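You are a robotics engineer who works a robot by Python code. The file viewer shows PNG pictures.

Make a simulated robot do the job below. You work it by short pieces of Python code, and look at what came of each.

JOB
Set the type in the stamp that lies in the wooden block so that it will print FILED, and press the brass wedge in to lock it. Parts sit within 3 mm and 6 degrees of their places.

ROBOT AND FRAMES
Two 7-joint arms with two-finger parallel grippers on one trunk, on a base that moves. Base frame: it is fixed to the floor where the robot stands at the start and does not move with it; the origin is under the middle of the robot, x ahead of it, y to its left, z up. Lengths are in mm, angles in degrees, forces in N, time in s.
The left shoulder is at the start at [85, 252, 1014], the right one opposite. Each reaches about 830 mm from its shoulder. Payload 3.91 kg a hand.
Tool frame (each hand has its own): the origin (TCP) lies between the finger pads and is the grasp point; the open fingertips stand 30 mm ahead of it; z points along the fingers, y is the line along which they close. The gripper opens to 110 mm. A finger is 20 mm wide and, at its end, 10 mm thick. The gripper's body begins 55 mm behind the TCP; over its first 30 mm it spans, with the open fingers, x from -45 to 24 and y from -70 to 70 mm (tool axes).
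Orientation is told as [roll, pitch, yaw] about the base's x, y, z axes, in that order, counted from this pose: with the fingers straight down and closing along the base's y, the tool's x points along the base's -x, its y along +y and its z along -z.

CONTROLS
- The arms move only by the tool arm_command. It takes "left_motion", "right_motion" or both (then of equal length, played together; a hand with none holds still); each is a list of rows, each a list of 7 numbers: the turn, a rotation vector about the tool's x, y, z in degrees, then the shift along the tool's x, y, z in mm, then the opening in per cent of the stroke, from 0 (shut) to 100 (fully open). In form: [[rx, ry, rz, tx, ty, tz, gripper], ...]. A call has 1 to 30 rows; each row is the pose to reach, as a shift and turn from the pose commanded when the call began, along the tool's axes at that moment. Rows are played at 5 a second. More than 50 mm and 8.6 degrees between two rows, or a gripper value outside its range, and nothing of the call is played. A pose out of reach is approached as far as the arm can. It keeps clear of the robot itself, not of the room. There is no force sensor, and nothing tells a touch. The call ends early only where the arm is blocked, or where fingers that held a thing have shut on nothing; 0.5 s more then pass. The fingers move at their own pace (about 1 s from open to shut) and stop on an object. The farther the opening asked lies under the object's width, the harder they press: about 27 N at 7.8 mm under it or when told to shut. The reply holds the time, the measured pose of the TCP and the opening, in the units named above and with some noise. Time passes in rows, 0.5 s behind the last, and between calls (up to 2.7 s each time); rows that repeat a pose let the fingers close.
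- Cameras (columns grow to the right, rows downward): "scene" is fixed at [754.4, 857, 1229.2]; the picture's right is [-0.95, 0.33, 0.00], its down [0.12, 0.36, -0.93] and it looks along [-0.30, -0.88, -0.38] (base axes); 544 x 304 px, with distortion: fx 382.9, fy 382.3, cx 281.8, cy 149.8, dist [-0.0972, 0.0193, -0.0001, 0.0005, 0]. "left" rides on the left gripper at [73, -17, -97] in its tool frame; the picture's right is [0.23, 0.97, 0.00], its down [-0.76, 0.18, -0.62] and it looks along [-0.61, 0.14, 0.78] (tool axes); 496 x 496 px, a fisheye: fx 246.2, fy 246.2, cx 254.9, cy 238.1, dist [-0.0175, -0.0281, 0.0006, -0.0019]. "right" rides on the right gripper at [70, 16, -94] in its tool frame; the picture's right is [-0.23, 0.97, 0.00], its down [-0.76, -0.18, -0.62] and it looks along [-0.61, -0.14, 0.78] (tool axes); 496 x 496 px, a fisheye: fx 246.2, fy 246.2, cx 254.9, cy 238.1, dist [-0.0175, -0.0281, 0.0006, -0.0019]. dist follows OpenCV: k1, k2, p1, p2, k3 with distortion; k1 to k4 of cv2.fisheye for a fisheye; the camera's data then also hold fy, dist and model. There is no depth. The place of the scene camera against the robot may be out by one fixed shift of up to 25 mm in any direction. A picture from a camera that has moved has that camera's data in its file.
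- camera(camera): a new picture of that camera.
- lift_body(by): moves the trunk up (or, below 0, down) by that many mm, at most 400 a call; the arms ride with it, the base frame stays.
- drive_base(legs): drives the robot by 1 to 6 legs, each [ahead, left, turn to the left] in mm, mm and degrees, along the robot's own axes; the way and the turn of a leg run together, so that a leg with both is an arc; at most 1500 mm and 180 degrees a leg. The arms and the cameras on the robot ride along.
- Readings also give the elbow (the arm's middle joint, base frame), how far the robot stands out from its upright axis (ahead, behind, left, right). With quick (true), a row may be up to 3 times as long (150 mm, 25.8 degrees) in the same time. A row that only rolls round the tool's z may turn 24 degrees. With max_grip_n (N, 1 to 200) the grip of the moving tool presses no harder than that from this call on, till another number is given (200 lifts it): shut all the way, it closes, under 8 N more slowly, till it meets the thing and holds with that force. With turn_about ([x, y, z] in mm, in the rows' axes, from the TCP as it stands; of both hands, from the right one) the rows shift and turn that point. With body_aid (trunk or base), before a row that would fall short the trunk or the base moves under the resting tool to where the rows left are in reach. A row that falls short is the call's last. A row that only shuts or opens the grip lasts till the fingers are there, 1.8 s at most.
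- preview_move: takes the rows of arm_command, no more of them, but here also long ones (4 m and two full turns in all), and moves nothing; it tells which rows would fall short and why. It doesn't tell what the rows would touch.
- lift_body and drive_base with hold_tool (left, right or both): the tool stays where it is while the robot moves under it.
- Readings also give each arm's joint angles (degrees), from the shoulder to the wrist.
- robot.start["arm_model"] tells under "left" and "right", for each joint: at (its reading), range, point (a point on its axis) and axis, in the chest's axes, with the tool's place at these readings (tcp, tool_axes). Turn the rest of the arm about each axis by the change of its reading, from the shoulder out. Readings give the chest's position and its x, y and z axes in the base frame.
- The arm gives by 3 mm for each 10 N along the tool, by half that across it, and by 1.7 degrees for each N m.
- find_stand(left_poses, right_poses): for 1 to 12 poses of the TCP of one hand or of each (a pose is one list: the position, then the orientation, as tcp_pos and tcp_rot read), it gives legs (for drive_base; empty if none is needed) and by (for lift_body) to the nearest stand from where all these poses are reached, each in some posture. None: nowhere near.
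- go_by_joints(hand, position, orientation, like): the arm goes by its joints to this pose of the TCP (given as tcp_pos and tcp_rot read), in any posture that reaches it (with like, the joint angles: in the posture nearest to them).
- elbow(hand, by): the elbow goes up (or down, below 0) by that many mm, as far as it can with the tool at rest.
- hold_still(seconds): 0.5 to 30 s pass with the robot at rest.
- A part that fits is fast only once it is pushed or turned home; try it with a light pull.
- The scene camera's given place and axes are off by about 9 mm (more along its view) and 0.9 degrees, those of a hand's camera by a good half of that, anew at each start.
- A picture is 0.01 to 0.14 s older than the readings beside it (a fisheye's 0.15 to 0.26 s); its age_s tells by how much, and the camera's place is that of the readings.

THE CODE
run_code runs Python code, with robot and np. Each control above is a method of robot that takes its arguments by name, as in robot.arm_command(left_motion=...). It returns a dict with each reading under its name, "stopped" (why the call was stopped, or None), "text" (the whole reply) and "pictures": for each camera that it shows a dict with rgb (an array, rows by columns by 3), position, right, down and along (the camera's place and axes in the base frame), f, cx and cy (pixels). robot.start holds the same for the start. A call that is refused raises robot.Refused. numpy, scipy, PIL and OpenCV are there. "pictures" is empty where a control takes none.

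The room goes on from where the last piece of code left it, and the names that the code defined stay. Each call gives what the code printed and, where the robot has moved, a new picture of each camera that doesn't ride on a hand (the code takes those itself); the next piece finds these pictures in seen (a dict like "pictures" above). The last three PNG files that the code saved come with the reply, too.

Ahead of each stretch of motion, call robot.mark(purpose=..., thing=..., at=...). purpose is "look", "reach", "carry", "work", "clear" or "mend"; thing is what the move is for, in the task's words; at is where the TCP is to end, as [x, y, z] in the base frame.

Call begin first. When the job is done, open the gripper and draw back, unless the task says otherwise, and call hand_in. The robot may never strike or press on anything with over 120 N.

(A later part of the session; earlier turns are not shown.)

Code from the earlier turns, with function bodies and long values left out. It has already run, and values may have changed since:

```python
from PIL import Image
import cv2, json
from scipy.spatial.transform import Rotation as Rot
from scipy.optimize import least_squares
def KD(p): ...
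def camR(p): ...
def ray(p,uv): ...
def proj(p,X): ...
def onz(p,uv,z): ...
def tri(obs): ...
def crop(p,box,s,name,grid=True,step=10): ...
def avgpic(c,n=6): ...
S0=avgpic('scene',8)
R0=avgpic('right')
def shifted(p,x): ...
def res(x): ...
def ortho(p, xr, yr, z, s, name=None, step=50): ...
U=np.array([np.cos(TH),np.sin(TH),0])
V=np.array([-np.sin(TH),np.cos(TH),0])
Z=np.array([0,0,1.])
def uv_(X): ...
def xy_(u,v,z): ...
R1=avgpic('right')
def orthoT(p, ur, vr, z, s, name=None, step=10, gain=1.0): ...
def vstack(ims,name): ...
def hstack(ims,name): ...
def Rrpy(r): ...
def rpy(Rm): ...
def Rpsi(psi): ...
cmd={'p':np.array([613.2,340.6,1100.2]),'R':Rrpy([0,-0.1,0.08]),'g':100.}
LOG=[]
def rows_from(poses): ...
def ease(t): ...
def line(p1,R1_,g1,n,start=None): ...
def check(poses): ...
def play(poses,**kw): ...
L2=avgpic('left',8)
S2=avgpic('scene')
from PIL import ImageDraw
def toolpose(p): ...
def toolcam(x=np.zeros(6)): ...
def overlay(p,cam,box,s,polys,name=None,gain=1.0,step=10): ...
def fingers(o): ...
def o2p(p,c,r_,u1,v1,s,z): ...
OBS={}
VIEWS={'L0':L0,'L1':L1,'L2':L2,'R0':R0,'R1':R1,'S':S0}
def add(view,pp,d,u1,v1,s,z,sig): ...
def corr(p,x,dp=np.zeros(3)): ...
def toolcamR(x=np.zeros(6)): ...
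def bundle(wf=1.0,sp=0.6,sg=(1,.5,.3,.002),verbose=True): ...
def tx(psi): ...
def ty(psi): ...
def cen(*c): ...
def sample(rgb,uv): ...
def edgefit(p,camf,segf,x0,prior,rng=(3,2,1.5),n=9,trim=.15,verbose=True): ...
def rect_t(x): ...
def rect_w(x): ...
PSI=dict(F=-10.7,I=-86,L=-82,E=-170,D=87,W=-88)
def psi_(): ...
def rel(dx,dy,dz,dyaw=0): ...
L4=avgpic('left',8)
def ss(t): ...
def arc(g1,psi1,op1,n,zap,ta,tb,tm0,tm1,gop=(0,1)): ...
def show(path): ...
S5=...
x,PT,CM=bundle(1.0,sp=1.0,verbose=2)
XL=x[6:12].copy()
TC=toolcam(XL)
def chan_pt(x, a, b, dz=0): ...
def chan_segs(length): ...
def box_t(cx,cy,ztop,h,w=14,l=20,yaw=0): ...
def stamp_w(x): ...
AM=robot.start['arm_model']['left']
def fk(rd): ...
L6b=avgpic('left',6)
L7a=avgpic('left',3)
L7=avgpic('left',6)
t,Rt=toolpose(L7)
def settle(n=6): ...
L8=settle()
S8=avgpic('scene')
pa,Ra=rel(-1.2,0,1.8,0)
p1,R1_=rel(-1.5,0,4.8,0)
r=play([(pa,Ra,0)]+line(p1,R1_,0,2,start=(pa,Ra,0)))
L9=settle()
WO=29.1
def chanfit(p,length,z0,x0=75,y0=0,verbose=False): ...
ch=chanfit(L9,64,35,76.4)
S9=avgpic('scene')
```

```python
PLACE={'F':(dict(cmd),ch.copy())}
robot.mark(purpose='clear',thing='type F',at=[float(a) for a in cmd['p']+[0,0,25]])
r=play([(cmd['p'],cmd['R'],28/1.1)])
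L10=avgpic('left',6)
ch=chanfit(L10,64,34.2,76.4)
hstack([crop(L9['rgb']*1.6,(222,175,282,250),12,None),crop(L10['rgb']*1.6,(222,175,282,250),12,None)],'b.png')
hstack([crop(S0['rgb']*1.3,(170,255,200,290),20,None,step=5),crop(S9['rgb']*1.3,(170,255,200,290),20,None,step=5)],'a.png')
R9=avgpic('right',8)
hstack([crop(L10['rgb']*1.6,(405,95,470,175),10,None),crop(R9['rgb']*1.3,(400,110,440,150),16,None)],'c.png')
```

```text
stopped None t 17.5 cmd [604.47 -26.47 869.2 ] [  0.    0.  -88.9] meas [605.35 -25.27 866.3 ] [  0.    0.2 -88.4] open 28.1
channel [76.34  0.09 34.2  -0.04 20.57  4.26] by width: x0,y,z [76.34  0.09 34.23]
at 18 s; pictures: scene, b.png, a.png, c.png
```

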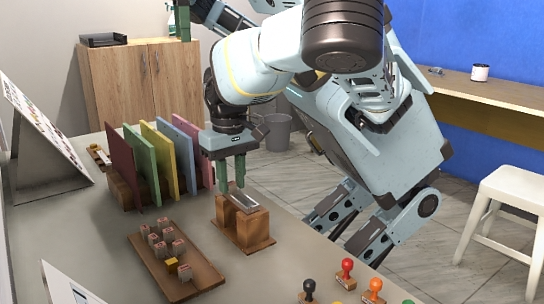

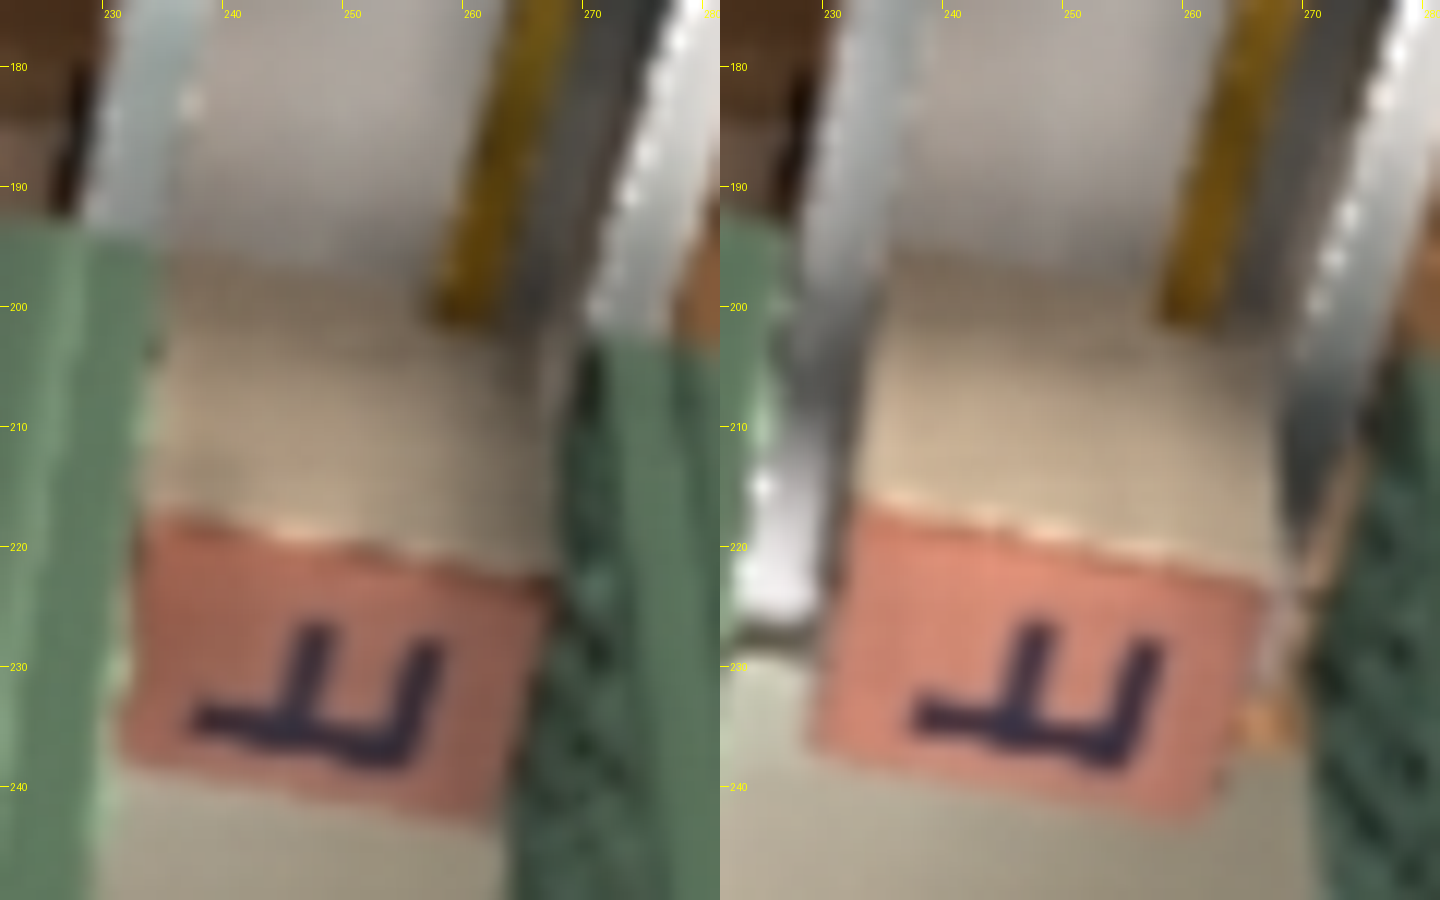

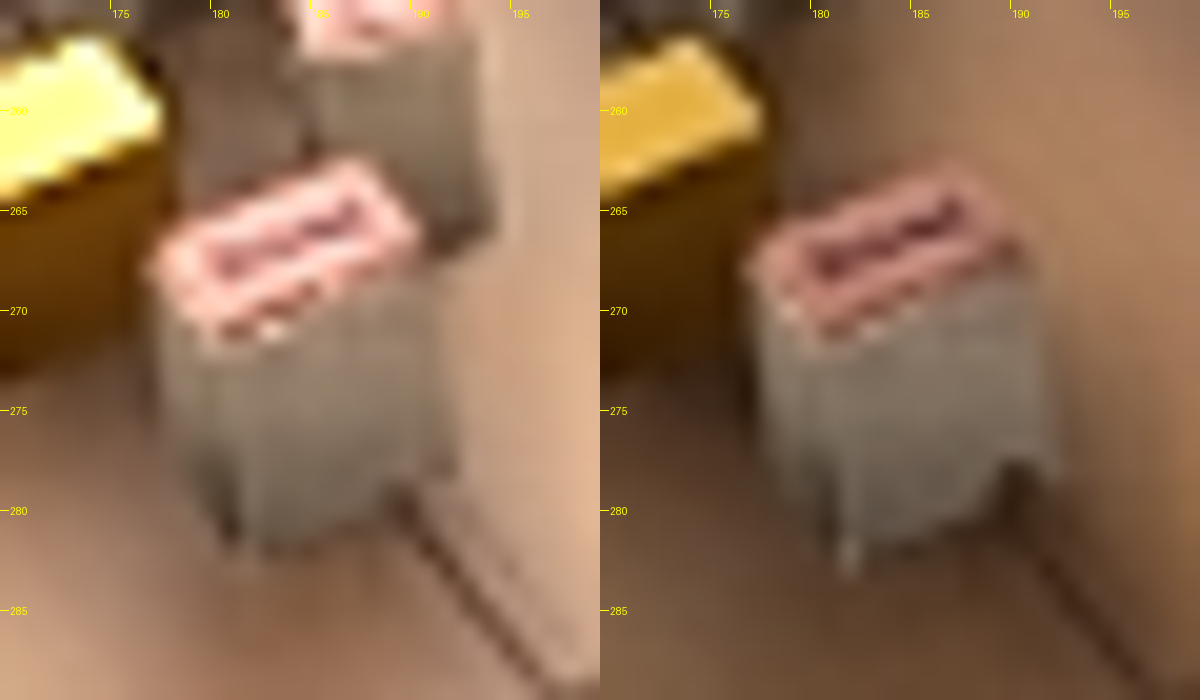

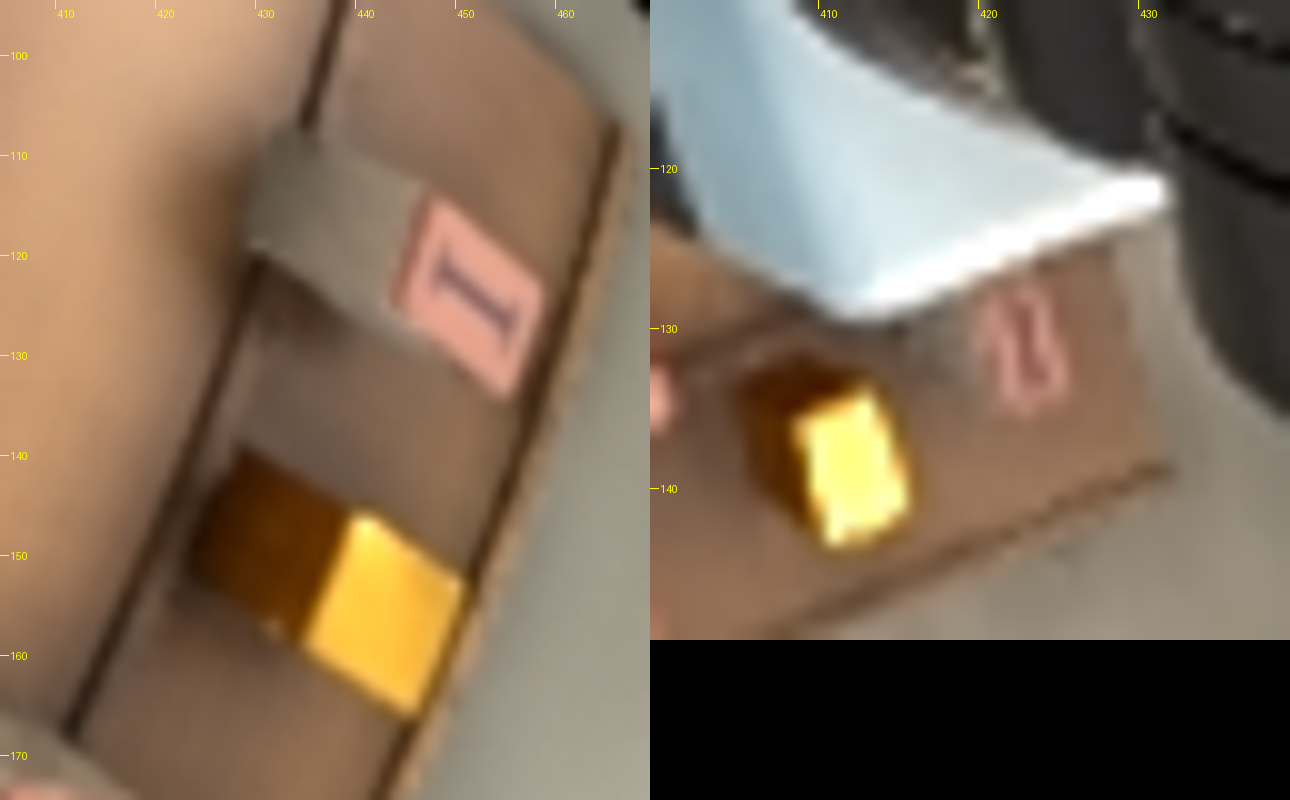

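```python
S10=avgpic('scene',12)
gm=lambda a,g=1.0: 255*(np.clip(a*g,0,255)/255)**0.8
hstack([crop(gm(S10['rgb'],1.5),(145,215,200,290),13,None,step=5),crop(gm(S5['rgb'],1.5),(145,215,200,290),13,None,step=5)],'a.png')
hstack([crop(gm(L2['rgb'],1.5),(262,170,295,210),16,None,step=5),crop(gm(R1['rgb'],1.3),(408,115,432,145),20,None,step=5),crop(gm(R0['rgb'],1.3),(392,195,412,220),20,None,step=5)],'b.png')
```

```text
at 18 s; pictures: a.png, b.png
```

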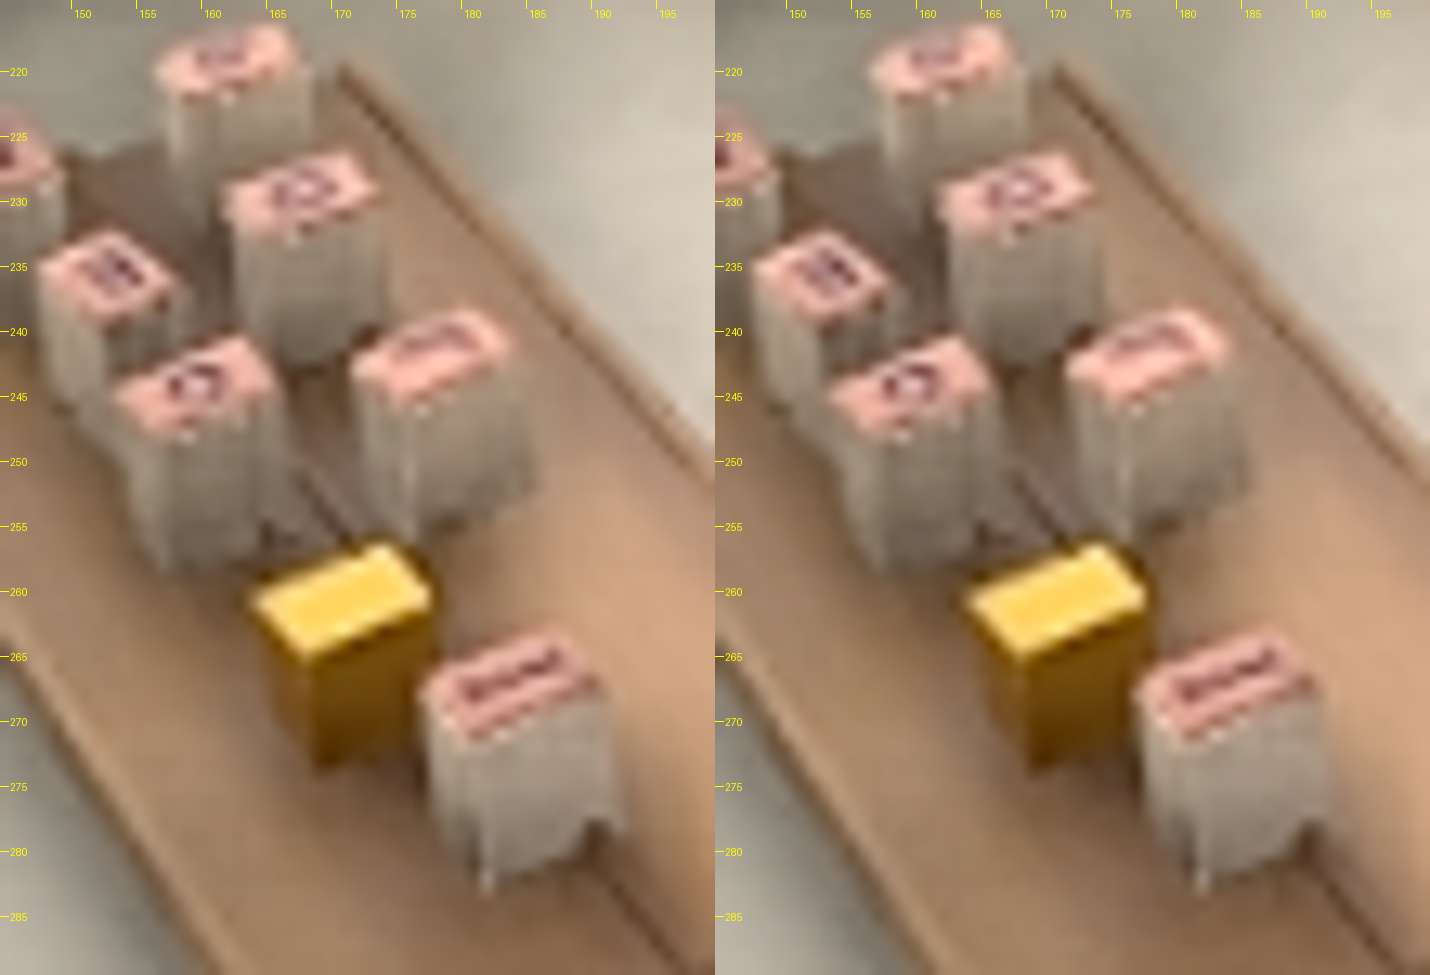

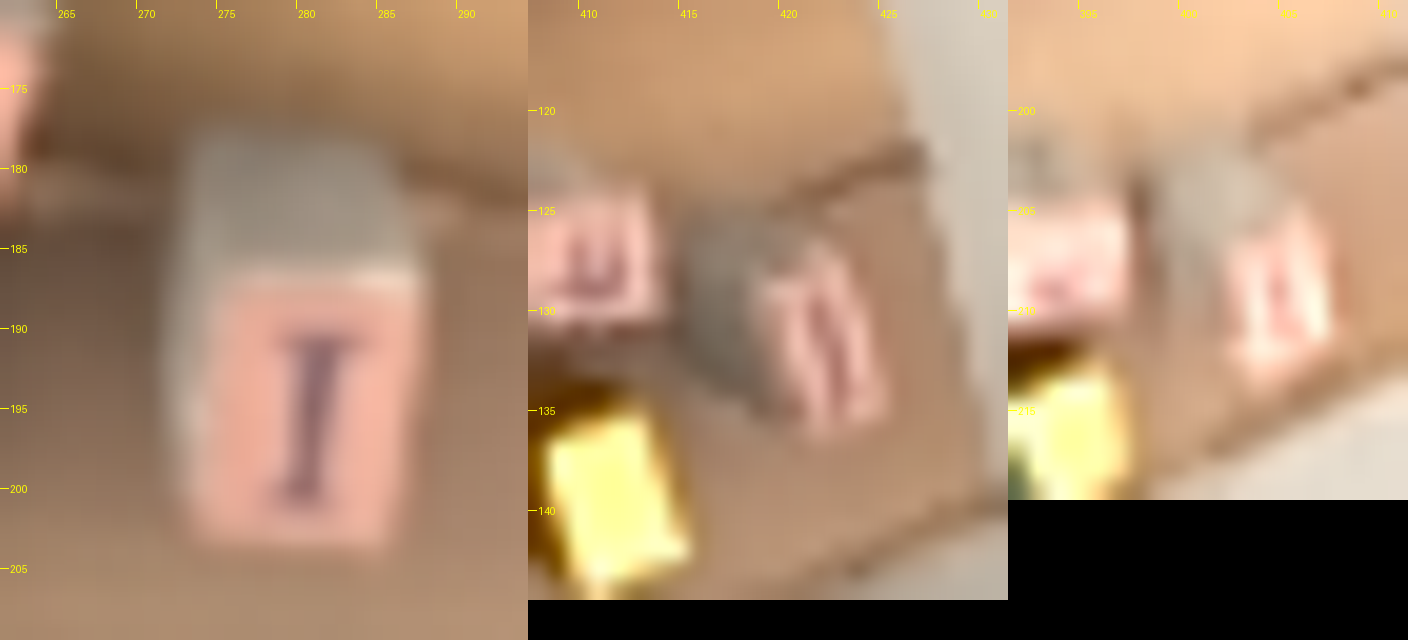

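```python
def face(p,k,psi,side,name=None,s=12,gain=1.6,ztop=783.2,c0=None):
    # rectified view of a 20 mm side face; columns run along +ty(psi)
    c=(np.array([PT[k][0],PT[k][1],0]) if c0 is None else np.array([c0[0],c0[1],0]))+side*7*tx(psi)
    a=np.arange(-16,16,1/s); z=ztop+4-np.arange(0,36,1/s); A,Zz=np.meshgrid(a,z)
    Q=c[None]+A.reshape(-1,1)*ty(psi)[None]; W=Q[:,:1]*U+Q[:,1:2]*V+Zz.reshape(-1,1)*Z
    uv=proj(p,W).astype(np.float32)
    im=cv2.remap(np.asarray(p['rgb'],np.float32),uv[:,0].reshape(A.shape),uv[:,1].reshape(A.shape),cv2.INTER_CUBIC)
    I=Image.fromarray(np.clip(im*gain,0,255).astype(np.uint8)); ImageDraw.Draw(I).text((4,4),k,fill=(255,255,0)); return I
Sc=dict(CM['S']); Sc['rgb']=S10['rgb']; Sd=dict(CM['S']); Sd['rgb']=S2['rgb']
vstack([hstack([face(p,'I',-85,1),face(p,'L',-82,1),face(p,'D',-92.5,1)],None) for p in (Sc,Sd,CM['S'])],'a.png')
vstack([hstack([face(CM['L3'],'L',-82,1,gain=2.2),face(CM['L4'],'L',-82,1,gain=2.2),face(CM['L5'],'L',-82,1,gain=2.2)],None),
hstack([face(CM['L3'],'D',-92.5,1,gain=2.2),face(CM['L4'],'D',-92.5,1,gain=2.2),face(CM['L5'],'D',-92.5,1,gain=2.2)],None)],'b.png')
crop(L4['rgb']*2,(90,180,220,290),9,'c.png')
```

```text
at 18 s; pictures: a.png, b.png, c.png
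```

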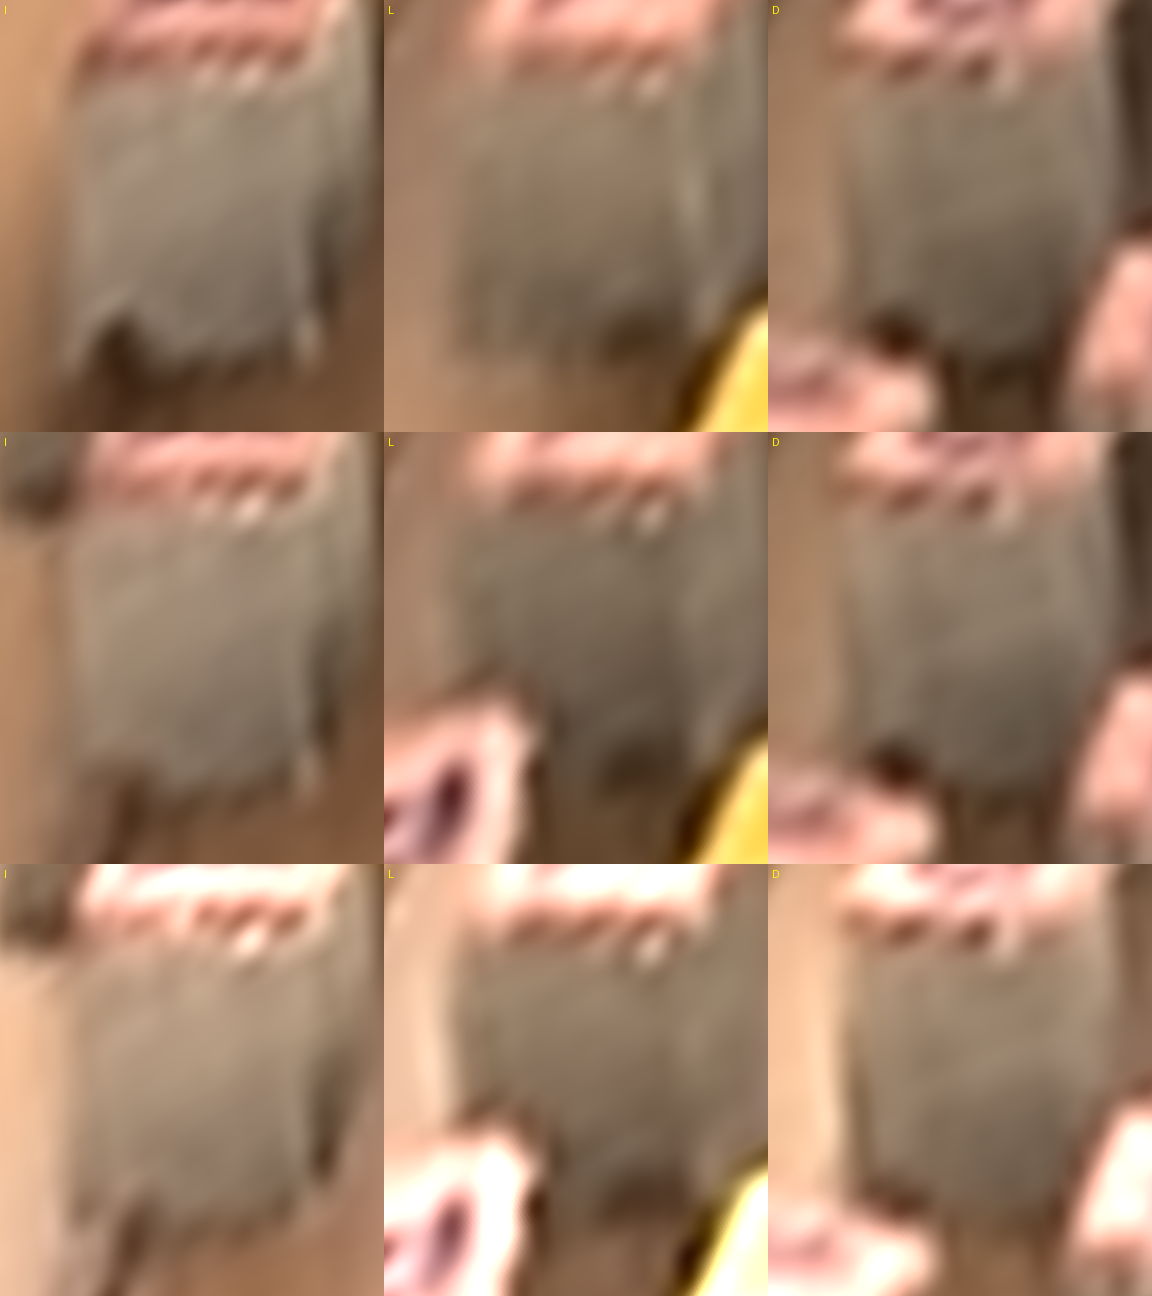

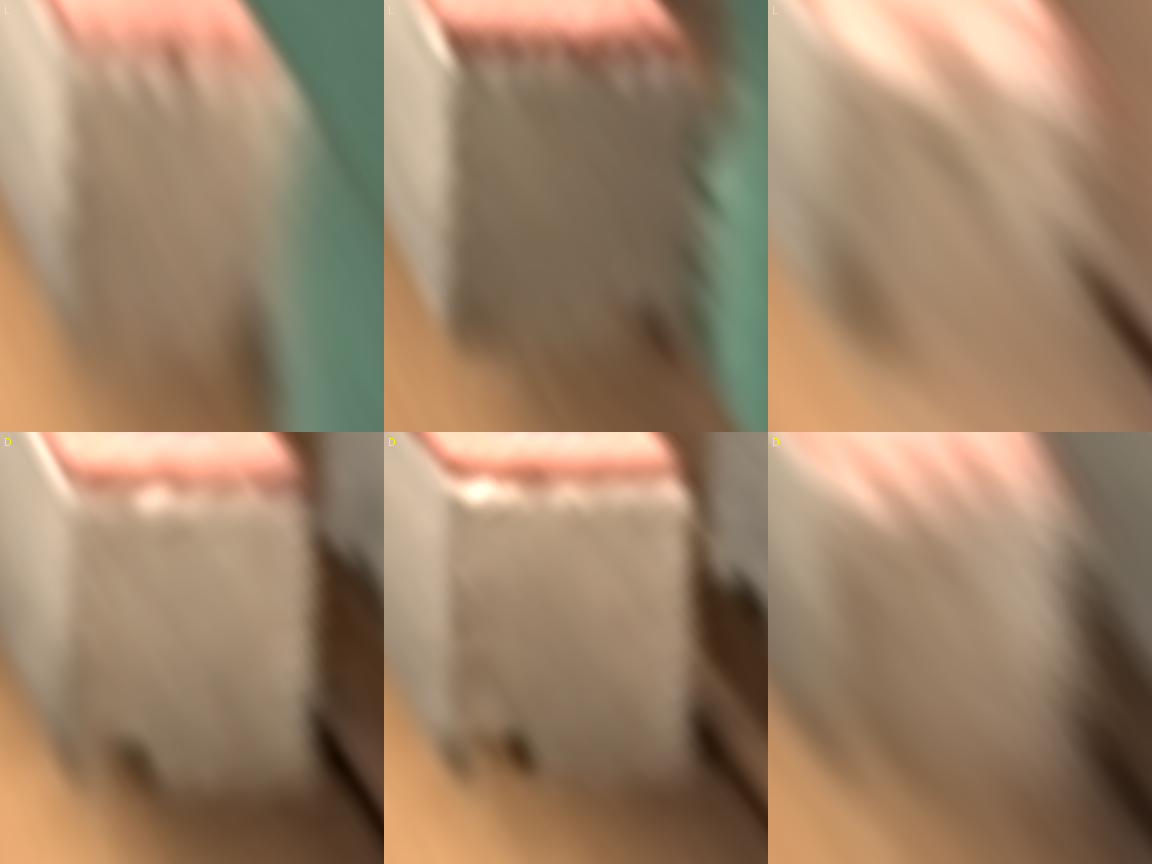

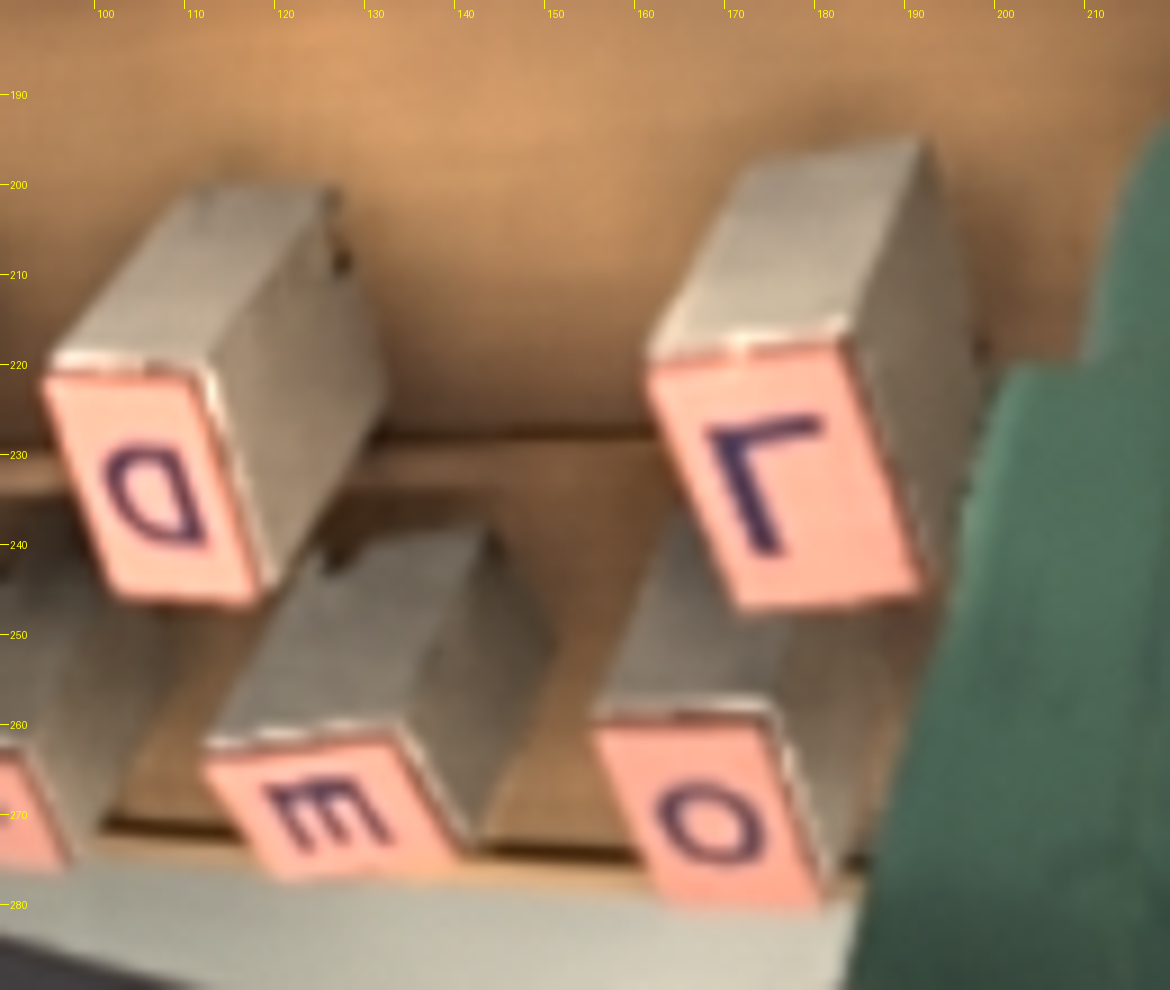

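```python
def trap(t,a=0.15):
    t=min(1,max(0,t)); v=1/(1-a)
    return v*t*t/(2*a) if t<a else 1-v*(1-t)**2/(2*a) if t>1-a else v*(t-a/2)
def arc2(g1,psi1,op1,n,zap,ta,tb,tm0,tm1,tr=None,ramp=0.15,gop=(0,1)):
    g0=uv_(cmd['p']); psi0=cmd.get('psi',psi_()); psi0=psi0+((psi_()-psi0+180)%360-180); out=[]; tr=tr or (ta,tb)
    for i in range(1,n+1):
        t=i/n; h=ss((t-ta)/(tb-ta)); q=g0+(np.array(g1)-g0)*h
        q[2]=g0[2]+(zap-g0[2])*ss(t/tm0)+(g1[2]-zap)*ss((t-tm1)/(1-tm1))
        out.append((xy_(*q),Rpsi(psi0+(psi1-psi0)*trap((t-tr[0])/(tr[1]-tr[0]),ramp)),cmd['g']+(op1-cmd['g'])*min(1,max(0,(t-gop[0])/(gop[1]-gop[0])))))
    return out
OFF=np.array([0.1,-0.7,0])
psi=95.0; g=PT['I']+OFF+4.5*tx(psi); g[2]=823
path=arc2(g,psi,29/1.1,27,895,0.1,0.9,0.14,0.5,tr=(0.1,1.0),ramp=0.11); show(path)
pv=robot.preview_move(left_motion=rows_from(path))['text']; print(pv)
# camera housing extent from the scene picture S2
t,Rt=toolpose(L2)
for px in [(242,103),(234,93),(222,103),(235,113)]:
    d=ray(CM['S'],px); o=Rt.T@(CM['S']['position']-t); d=Rt.T@d; print(px,o+d*(-17-o[1])/d[1])
crop(S2,(150,50,260,220),6,'a.png')
```

```text
[604.47 -26.47 874.25] -88.9 25.5
[604.47 -26.47 883.13] -88.9 25.5
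[605.09 -26.06 891.54] -88.8 25.6
[608.1  -24.05 895.  ] -86.2 25.6
[612.46 -21.14 895.  ] -80.5 25.6
[618.03 -17.43 895.  ] -72.2 25.7
[624.66 -13.01 895.  ] -63.7 25.7
[632.22  -7.97 895.  ] -55.2 25.7
[640.55  -2.42 895.  ] -46.7 25.8
[649.52   3.57 895.  ] -38.2 25.8
[658.99   9.88 895.  ] -29.7 25.8
[668.82  16.43 895.  ] -21.2 25.9
[678.86  23.12 895.  ] -12.7 25.9
[688.97  29.86 894.12] -4.2 25.9
[699.    36.55 891.15] 4.3 26.0
[708.83  43.1  886.8 ] 12.8 26.0
[718.3   49.42 881.33] 21.3 26.0
[727.27  55.4  875.  ] 29.8 26.1
[735.61  60.96 868.08] 38.3 26.1
[743.16  65.99 860.83] 46.8 26.1
[749.8   70.41 853.52] 55.3 26.2
[755.36  74.13 846.4 ] 63.8 26.2
[759.73  77.03 839.75] 72.4 26.2
[762.74  79.04 833.81] 80.9 26.3
[763.36  79.46 828.87] 88.6 26.3
[763.36  79.46 825.18] 93.4 26.3
[763.36  79.46 823.  ] 95.0 26.4
(27, np.float64(12.6), np.float64(8.5))
left hand would fall short: row 26, 27 (row 26: joint 7 at its end (1 is at the shoulder); short by 2.0 mm and 31.0 degrees; another posture of the arm reaches the last pose; with body_aid the robot looks for a place from which the rows are in reach)
(242, 103) [  99.85  -17.   -111.53]
(234, 93) [  86.01  -17.   -130.8 ]
(222, 103) [  63.82  -17.   -116.22]
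(235, 113) [ 86.23 -17.   -95.48]
at 18 s; pictures: scene, a.png
```

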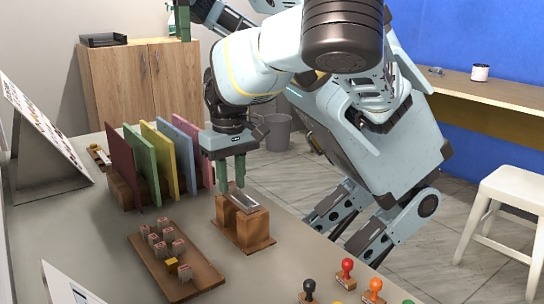

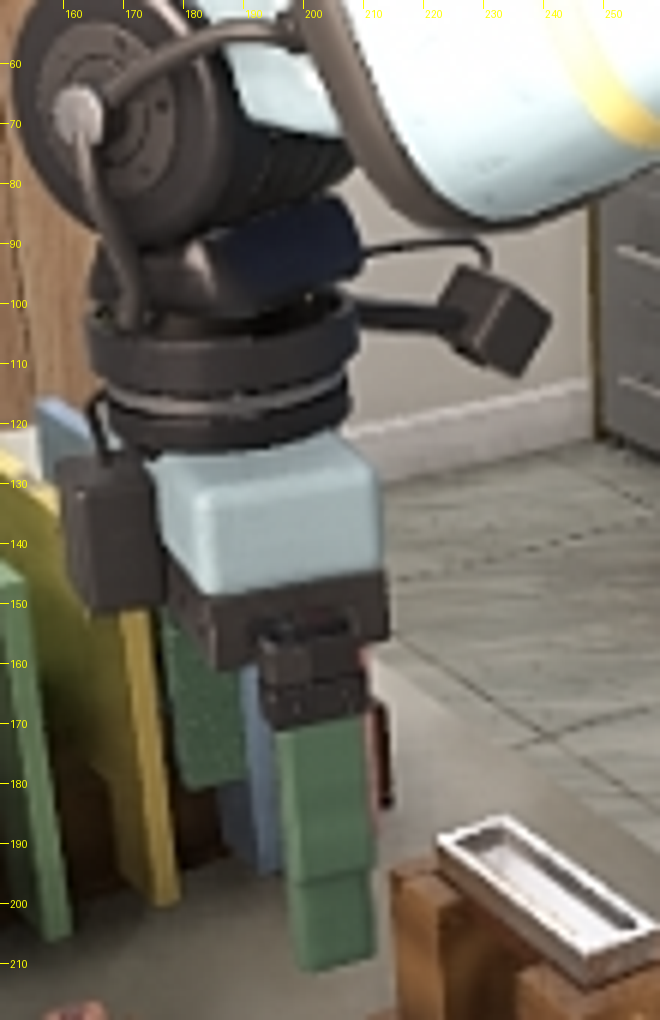

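```python
def pvw(path):
    return robot.preview_move(left_motion=rows_from(path))['text']
for psi in (85,90,93,95,100):
    g=PT['I']+OFF+4.5*tx(psi); g[2]=823
    print(psi,pvw(arc2(g,psi,29/1.1,28,895,0.1,0.9,0.14,0.5,tr=(0.1,1.0),ramp=0.11)))
    print(psi,'early',pvw(arc2(g,psi,29/1.1,28,895,0.1,0.55,0.14,0.35,tr=(0.1,1.0),ramp=0.11)))
psi=-265; g=PT['I']+OFF+4.5*tx(psi); g[2]=823
print(psi,pvw(arc2(g,psi,29/1.1,28,895,0.1,0.9,0.14,0.5,tr=(0.1,1.0),ramp=0.11)))
rd=LOG[-1][1]; print(rd['text'])
def fkq(q,rd=None,elb=False):
    rd=rd or LOG[-1][1]; Rm=np.eye(3); t=np.zeros(3)
    C=np.array(rd['chest axes']).T; cp=np.array(rd['chest position'])
    for i in range(7):
        a=np.array(AM['axis'][i]); a=a/np.linalg.norm(a); pt=np.array(AM['point'][i])
        if i==3: e=cp+C@(t+Rm@pt)
        Ri=Rot.from_rotvec(a*np.radians(q[i]-AM['at'][i])).as_matrix(); t=t+Rm@(pt-Ri@pt); Rm=Rm@Ri
    return cp+C@(t+Rm@np.array(AM['tcp'])), C@Rm@np.array(AM['tool_axes']).T,e
def ik(p,Rm,q0,q3=None):
    def f(q):
        a,b,e=fkq(q); return np.concatenate([a-p,5*Rot.from_matrix(Rm.T@b).as_rotvec(degrees=True),(q-q0)*0.003,[] if q3 is None else [q[2]-q3]])
    s=least_squares(f,q0); return s.x,fkq(s.x)[2],s.cost
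g=PT['I']+OFF+4.5*tx(95); g[2]=801
for q3 in (15,30,45,60,75):
    print(q3,*ik(xy_(*g),Rpsi(95),np.array([-13.7,135.5,30.5,113.5,108.9,-55.4,155]),q3))
```

```text
85 every row is in reach
85 early every row is in reach
90 every row is in reach
90 early every row is in reach
93 left hand would fall short: row 27, 28 (row 27: joint 7 at its end (1 is at the shoulder); short by 0.0 mm and 33.0 degrees; another posture of the arm reaches the last pose; with body_aid the robot looks for a place from which the rows are in reach)
93 early left hand would fall short: row 27, 28 (row 27: joint 7 at its end (1 is at the shoulder); short by 0.0 mm and 33.0 degrees; another posture of the arm reaches the last pose; with body_aid the robot looks for a place from which the rows are in reach)
95 left hand would fall short: row 27, 28 (row 27: joint 7 at its end (1 is at the shoulder); short by 0.0 mm and 32.0 degrees; another posture of the arm reaches the last pose; with body_aid the robot looks for a place from which the rows are in reach)
95 early left hand would fall short: row 27, 28 (row 27: joint 7 at its end (1 is at the shoulder); short by 0.0 mm and 32.0 degrees; another posture of the arm reaches the last pose; with body_aid the robot looks for a place from which the rows are in reach)
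100 left hand would fall short: row 26, 27, 28 (row 26: joint 7 at its end (1 is at the shoulder); short by 0.0 mm and 31.0 degrees; another posture of the arm reaches the last pose; with body_aid the robot looks for a place from which the rows are in reach)
100 early left hand would fall short: row 26, 27, 28 (row 26: joint 7 at its end (1 is at the shoulder); short by 0.0 mm and 31.0 degrees; another posture of the arm reaches the last pose; with body_aid the robot looks for a place from which the rows are in reach)
-265 left hand would fall short: row 24, 25, 26, 27, 28 (row 24: joint 7 at its end (1 is at the shoulder); short by 9.0 mm and 8.0 degrees; another posture of the arm reaches the last pose; with body_aid the robot looks for a place from which the rows are in reach)
time_s: 17.5
left_tcp_pos: [587.6, 147.7, 866.3]
left_tcp_rot: [0.0, 0.2, -71.9]
left_opening: 28.1
left_joint angles: [-12.0, 138.0, 51.8, 134.5, 109.1, -65.1, 5.6]
left_elbow: [498.4, 417.4, 1177.6]
right_tcp_pos: [640.2, -68.1, 1149.7]
right_tcp_rot: [0.0, -0.2, 0.1]
right_opening: 109.9
right_joint angles: [156.9, 11.8, -73.1, 81.1, -59.8, 115.3, -99.1]
right_elbow: [573.1, -331.7, 1197.1]
left joints allow a turn about the tool's z of: [180.0, -170.0]
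trunk travel left (down, up): [-273.0, 241.0]
robot x, y, heading: [211.7, -42.0, -0.2]
stands out: [478.0, 319.0, 534.0, 365.0]
chest position: [280.0, -40.6, 1024.8]
chest axes: [[0.8187, 0.0011, -0.5742], [-0.0013, 1.0, 0.0], [0.5742, 0.0008, 0.8187]]
15 [ -7.62 144.88  15.   108.77 124.02 -44.79 144.59] [ 504.63  396.79 1197.15] 0.0037672069784316347
30 [-14.33 132.66  30.   108.77 109.64 -57.48 152.8 ] [ 492.21  446.25 1147.62] 0.0001836180747060107
45 [-23.69 124.99  45.   108.76 101.5  -67.46 155.93] [ 484.71  472.17 1103.21] 0.0028985322749558785
60 [-34.53 120.48  60.   108.76  95.98 -75.29 157.2 ] [ 480.1   485.31 1065.95] 0.0095382897914913
75 [-46.12 118.12  75.   108.76  91.64 -81.86 157.65] [ 477.13  491.53 1033.6 ] 0.019625185294560393
at 18 s; pictures: scene
```

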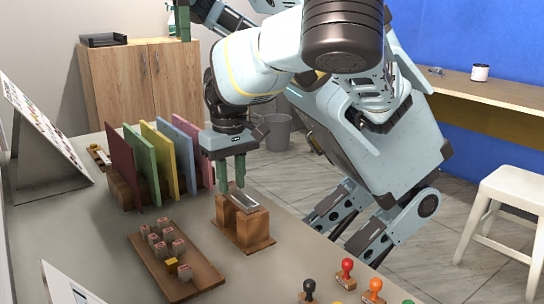

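```python
def rows_from(poses):
    rows=[]; prev=np.zeros(3)
    for p,Rm,g in poses:
        rv=Rot.from_matrix(cmd['R'].T@Rm).as_rotvec(degrees=True); t=cmd['R'].T@(np.array(p)-cmd['p'])
        a=np.linalg.norm(rv)
        if a>90:
            alt=rv*(a-360)/a
            if np.linalg.norm(alt-prev)<np.linalg.norm(rv-prev): rv=alt
        prev=rv
        rows.append([float(a) for a in list(rv)+list(t)+[min(100,max(0,g))]])
    return rows
psi=95.0; g=PT['I']+OFF+4.5*tx(psi); g[2]=823
path=arc2(g,psi,29/1.1,27,895,0.1,0.9,0.14,0.5,tr=(0.1,1.0),ramp=0.11)
pv=pvw(path); print(pv,check(path))
if 'every row' in pv:
    robot.mark(purpose='reach',thing='type I',at=[float(a) for a in xy_(g[0],g[1],801.6)])
    r=play(path); cmd['psi']=psi; print(r['left_joint angles'])
    L11=settle(); S11=avgpic('scene')
    f=edgefit(L11,TC,rect_t,[-4.5,0,39.4,0,13.6,19.2],[3,3,.01,5,1,1])
    hstack([overlay(L11,TC,(220,170,290,235),10,rect_t(f),gain=1.5),crop(L11['rgb']*1.5,(220,170,290,235),10,None)],'a.png')
    crop(L11,(0,0,496,496),2,'b.png',step=50)
```

```text
every row is in reach (27, np.float64(12.6), np.float64(8.5))
stopped None t 23.2 cmd [763.36  79.46 823.  ] [ 0.  0. 95.] meas [763.33  80.62 822.1 ] [ 0.   0.3 95.4] open 28.1
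[-9.5, 134.9, 26.4, 108.6, 114.6, -56.8, 150.2]
settled t 23.7 meas-cmd [-0.03  1.17 -0.5 ] fk-cmd [0.89 1.45 0.1 ] open 28.1
fit [-6.48  0.38 39.4   1.8  14.29 20.95] sd [0.09 0.08 0.01 0.93 0.17 0.15] 
  edge res px [ 0.03 -0.12  0.   -0.03] w [1.   1.   1.   0.94]
at 24 s; pictures: scene, a.png, b.png
```

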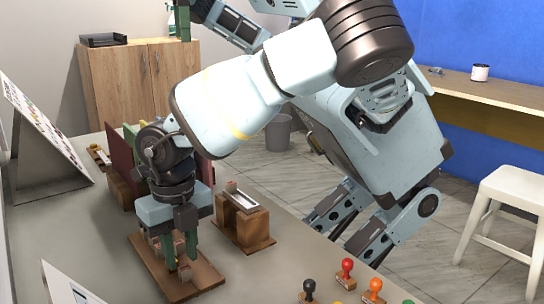

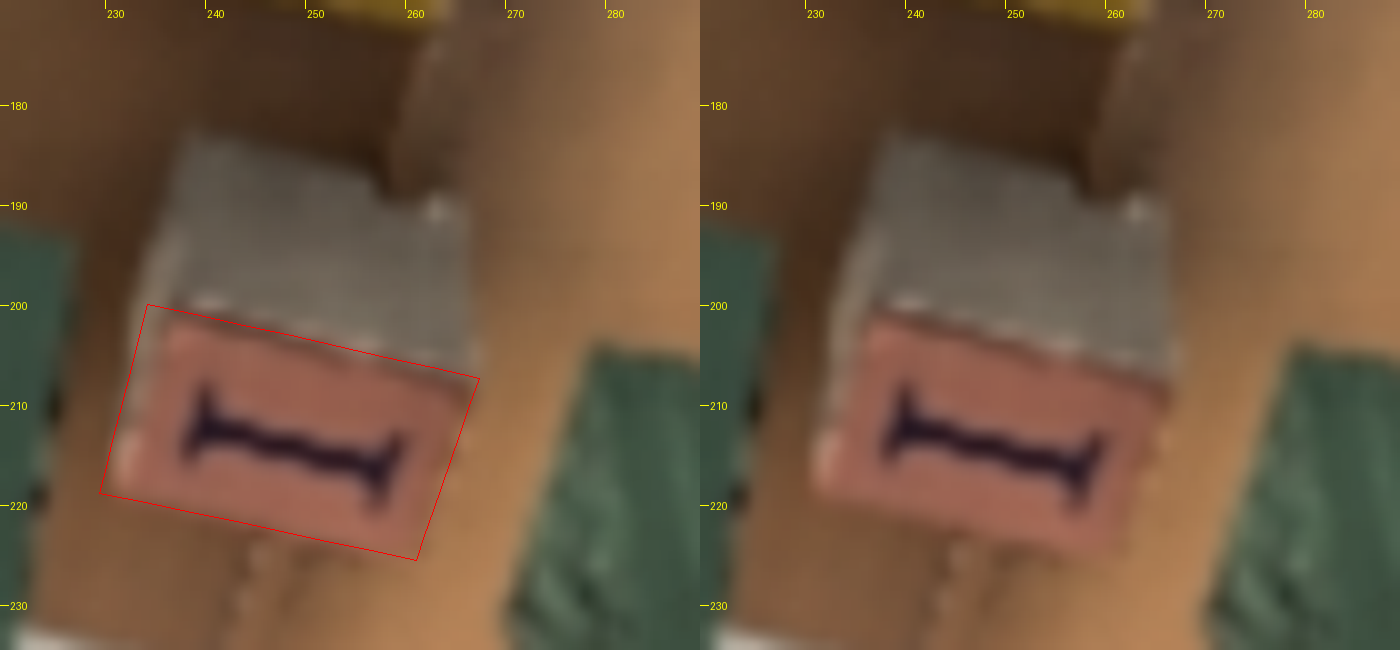

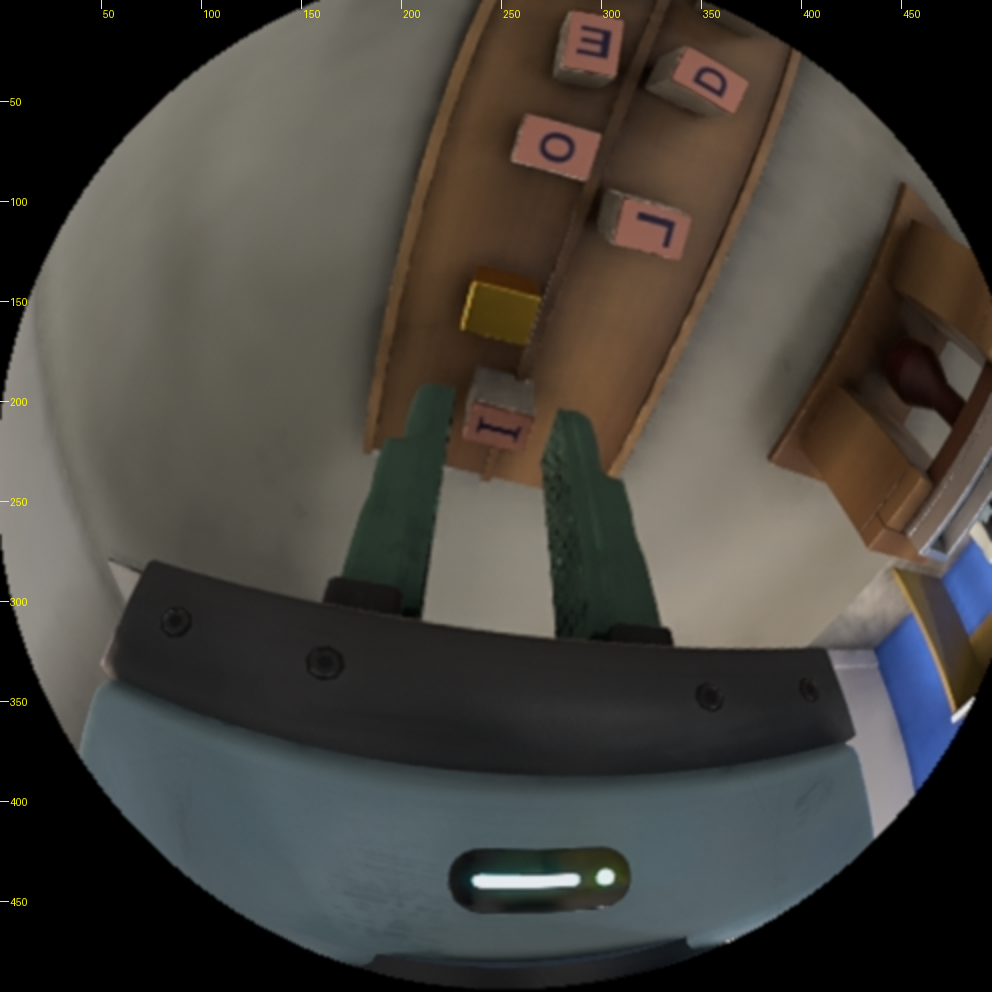

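```python
PSI.update(I=-85,L=-82,O=-87,E=-169,D=87.5,W=-88)
def addview(name,p,ks,sig=.4):
    c=corr(p,XL); VIEWS[name]=p; ims=[]
    for k in ks:
        w=edgefit(p,c,rect_w,[PT[k][0],PT[k][1],PT[k][2],PSI[k],16 if k=='W' else 13.6,19.6],[3,3,.01,5,.1,.1],rng=(4,2.5,1.5),verbose=False)
        print(k,w,w[:2]-PT[k][:2]); uv=proj(c,xy_(*w[:3]))[0]; OBS[(name,k)]=(uv,sig)
        a,b=int(uv[0]),int(uv[1]); ims.append(overlay(p,c,(a-28,b-28,a+28,b+28),4,rect_w(w),gain=1.4,step=20))
    hstack(ims,'a.png')
addview('L11',L11,'IWOLED')
x,PT,CM=bundle(1.0,sp=1.2,verbose=2); XLn=x[6:12].copy()
def intool(view,k):
    c=CM[view]; X=(xy_(*PT[k])-c['position'])@camR(c); return TC['position']+camR(TC)@X
print(intool('L11','I'),intool('L3','F'),intool('L4','F'))
```

```text
I [763.26  86.07 783.34 -86.17  13.9   19.61] [0.39 1.43]
W [772.23  51.81 778.49 -87.42  16.    21.14] [-0.9   1.01]
O [774.33   1.01 783.46 -86.64  14.19  20.17] [-0.37  1.16]
L [742.47  12.14 783.38 -81.68  14.33  19.39] [-0.95  0.64]
E [ 776.56  -32.92  783.23 -169.05   15.47   19.47] [0.27 0.97]
D [743.61 -37.71 783.38  86.75  13.44  19.41] [-1.19  0.64]
cost 75.21258091921325 181
S [-30.8  -16.72 -15.78   0.42   0.21  -0.41] 
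L [ 2.48  1.6   6.64 -0.35  0.19 -0.01] [0.49 0.35 1.2  0.12 0.12 0.13] 
R [ 11.33   1.53 -11.25   0.55   0.43  -0.13]
{'L0': array([ 0.56, -0.24,  0.5 ]), 'L1': array([-0.82,  0.69, -0.54]), 'L2': array([0.71, 2.43, 3.01]), 'L3': array([-0.24, -1.15,  0.28]), 'L5': array([ 0.03, -0.01, -1.23]), 'L4': array([ 0.33, -1.61, -0.04]), 'L11': array([ 0.2 , -0.41, -0.86])}
geom [ 0.03 -0.3   0.73] [ 0.01 -0.31 -0.24]
fing [-0.06 -0.84  1.24 -2.26  0.53  0.64 -0.26  0.24  0.77  0.53  0.47 -0.64
 -0.45  1.98 -0.28 -0.74 -0.64 -0.87  0.69 -0.47  0.38 -0.89  0.3   1.2
  0.56  0.95 -0.66 -0.47  1.75 -1.34  1.37 -0.53  0.24 -0.12 -3.89  0.03
 -3.71  0.53  0.3   0.12 -0.32  0.08  0.44 -0.64 -0.56 -0.29]
D [744.34 -37.97 784.21] [0.6  0.63 1.27]
E [776.68 -33.84 782.98] [0.64 0.65 1.3 ]
F [741.77  52.97 783.  ] [0.61 0.6  1.35]
FL [617.4   54.45 833.05] [0.53 0.56 1.47]
FR [620.1  -41.48 834.02] [0.6  0.8  1.59]
I [763.27  84.95 783.25] [0.56 0.62 1.27]
L [743.12  11.56 783.93] [0.55 0.58 1.26]
NL [588.18  53.79 833.39] [0.57 0.59 1.51]
NR [591.02 -42.52 833.7 ] [0.62 0.82 1.6 ]
O [774.59   0.23 783.84] [0.6  0.62 1.31]
P [740.99 -80.92 783.09] [0.75 0.73 1.42]
T [779.38 -75.52 783.55] [0.86 0.77 1.42]
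W [772.65  50.81 779.09] [0.57 0.59 1.27]
bA [629.41  67.5  819.33] [0.59 0.64 2.2 ]
bB [576.75  66.1  823.93] [0.76 0.64 3.01]
bC [577.45 -57.85 815.08] [0.66 1.58 2.64]
bNL [566.96  79.87 751.97] [0.95 1.1  1.75]
rib [608.73  32.98 824.19] [0.58 0.61 2.3 ]
tNL [705.74 122.36 758.37] [0.98 1.16 1.7 ]
[-5.61 -0.21 38.29] [-4.42  1.69 39.6 ] [-4.79  0.98 18.14]
at 24 s; pictures: a.png
```

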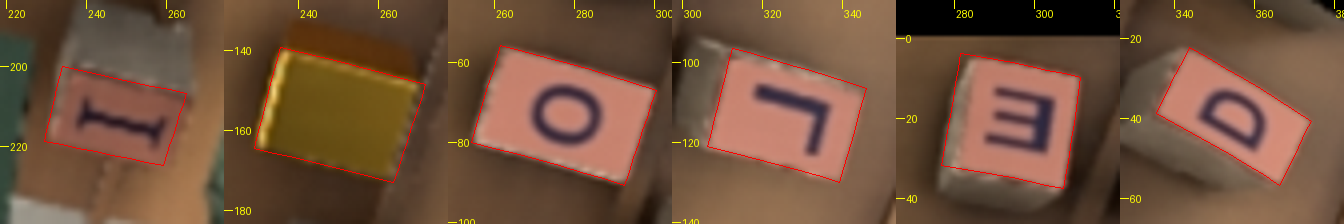

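```python
p1,R1_=rel(-1.1,0.5,20.2,1.2)
r=play(line(p1,R1_,cmd['g'],4)+[(p1,R1_,0)])
L12=avgpic('left',8)
def held(p,name='b.png',cx=-4.6,zt=18):
    hstack([overlay(p,TC,(222,175,282,250),12,box_t(cx,0,zt,25.6),gain=1.6),crop(p['rgb']*1.6,(222,175,282,250),12,None)],name)
held(L12)
addview('L12',L12,'WOL')
x,PT,CM=bundle(1.0,sp=1.2,verbose=0); print(intool('L12','I'))
```

```text
stopped None t 25.5 cmd [762.77  80.51 802.8 ] [ 0.   0.  93.8] meas [763.11  80.58 802.3 ] [ 0.2  0.  93.8] open 19.4
W [771.35  52.26 779.09 -87.04  16.11  19.84] [-1.3   1.45]
O [772.95   0.94 783.84 -86.    14.08  20.13] [-1.64  0.71]
L [740.92  12.07 783.93 -82.01  14.65  19.55] [-2.2   0.52]
[-4.69 -1.19 18.1 ]
at 26 s; pictures: scene, b.png, a.png
```

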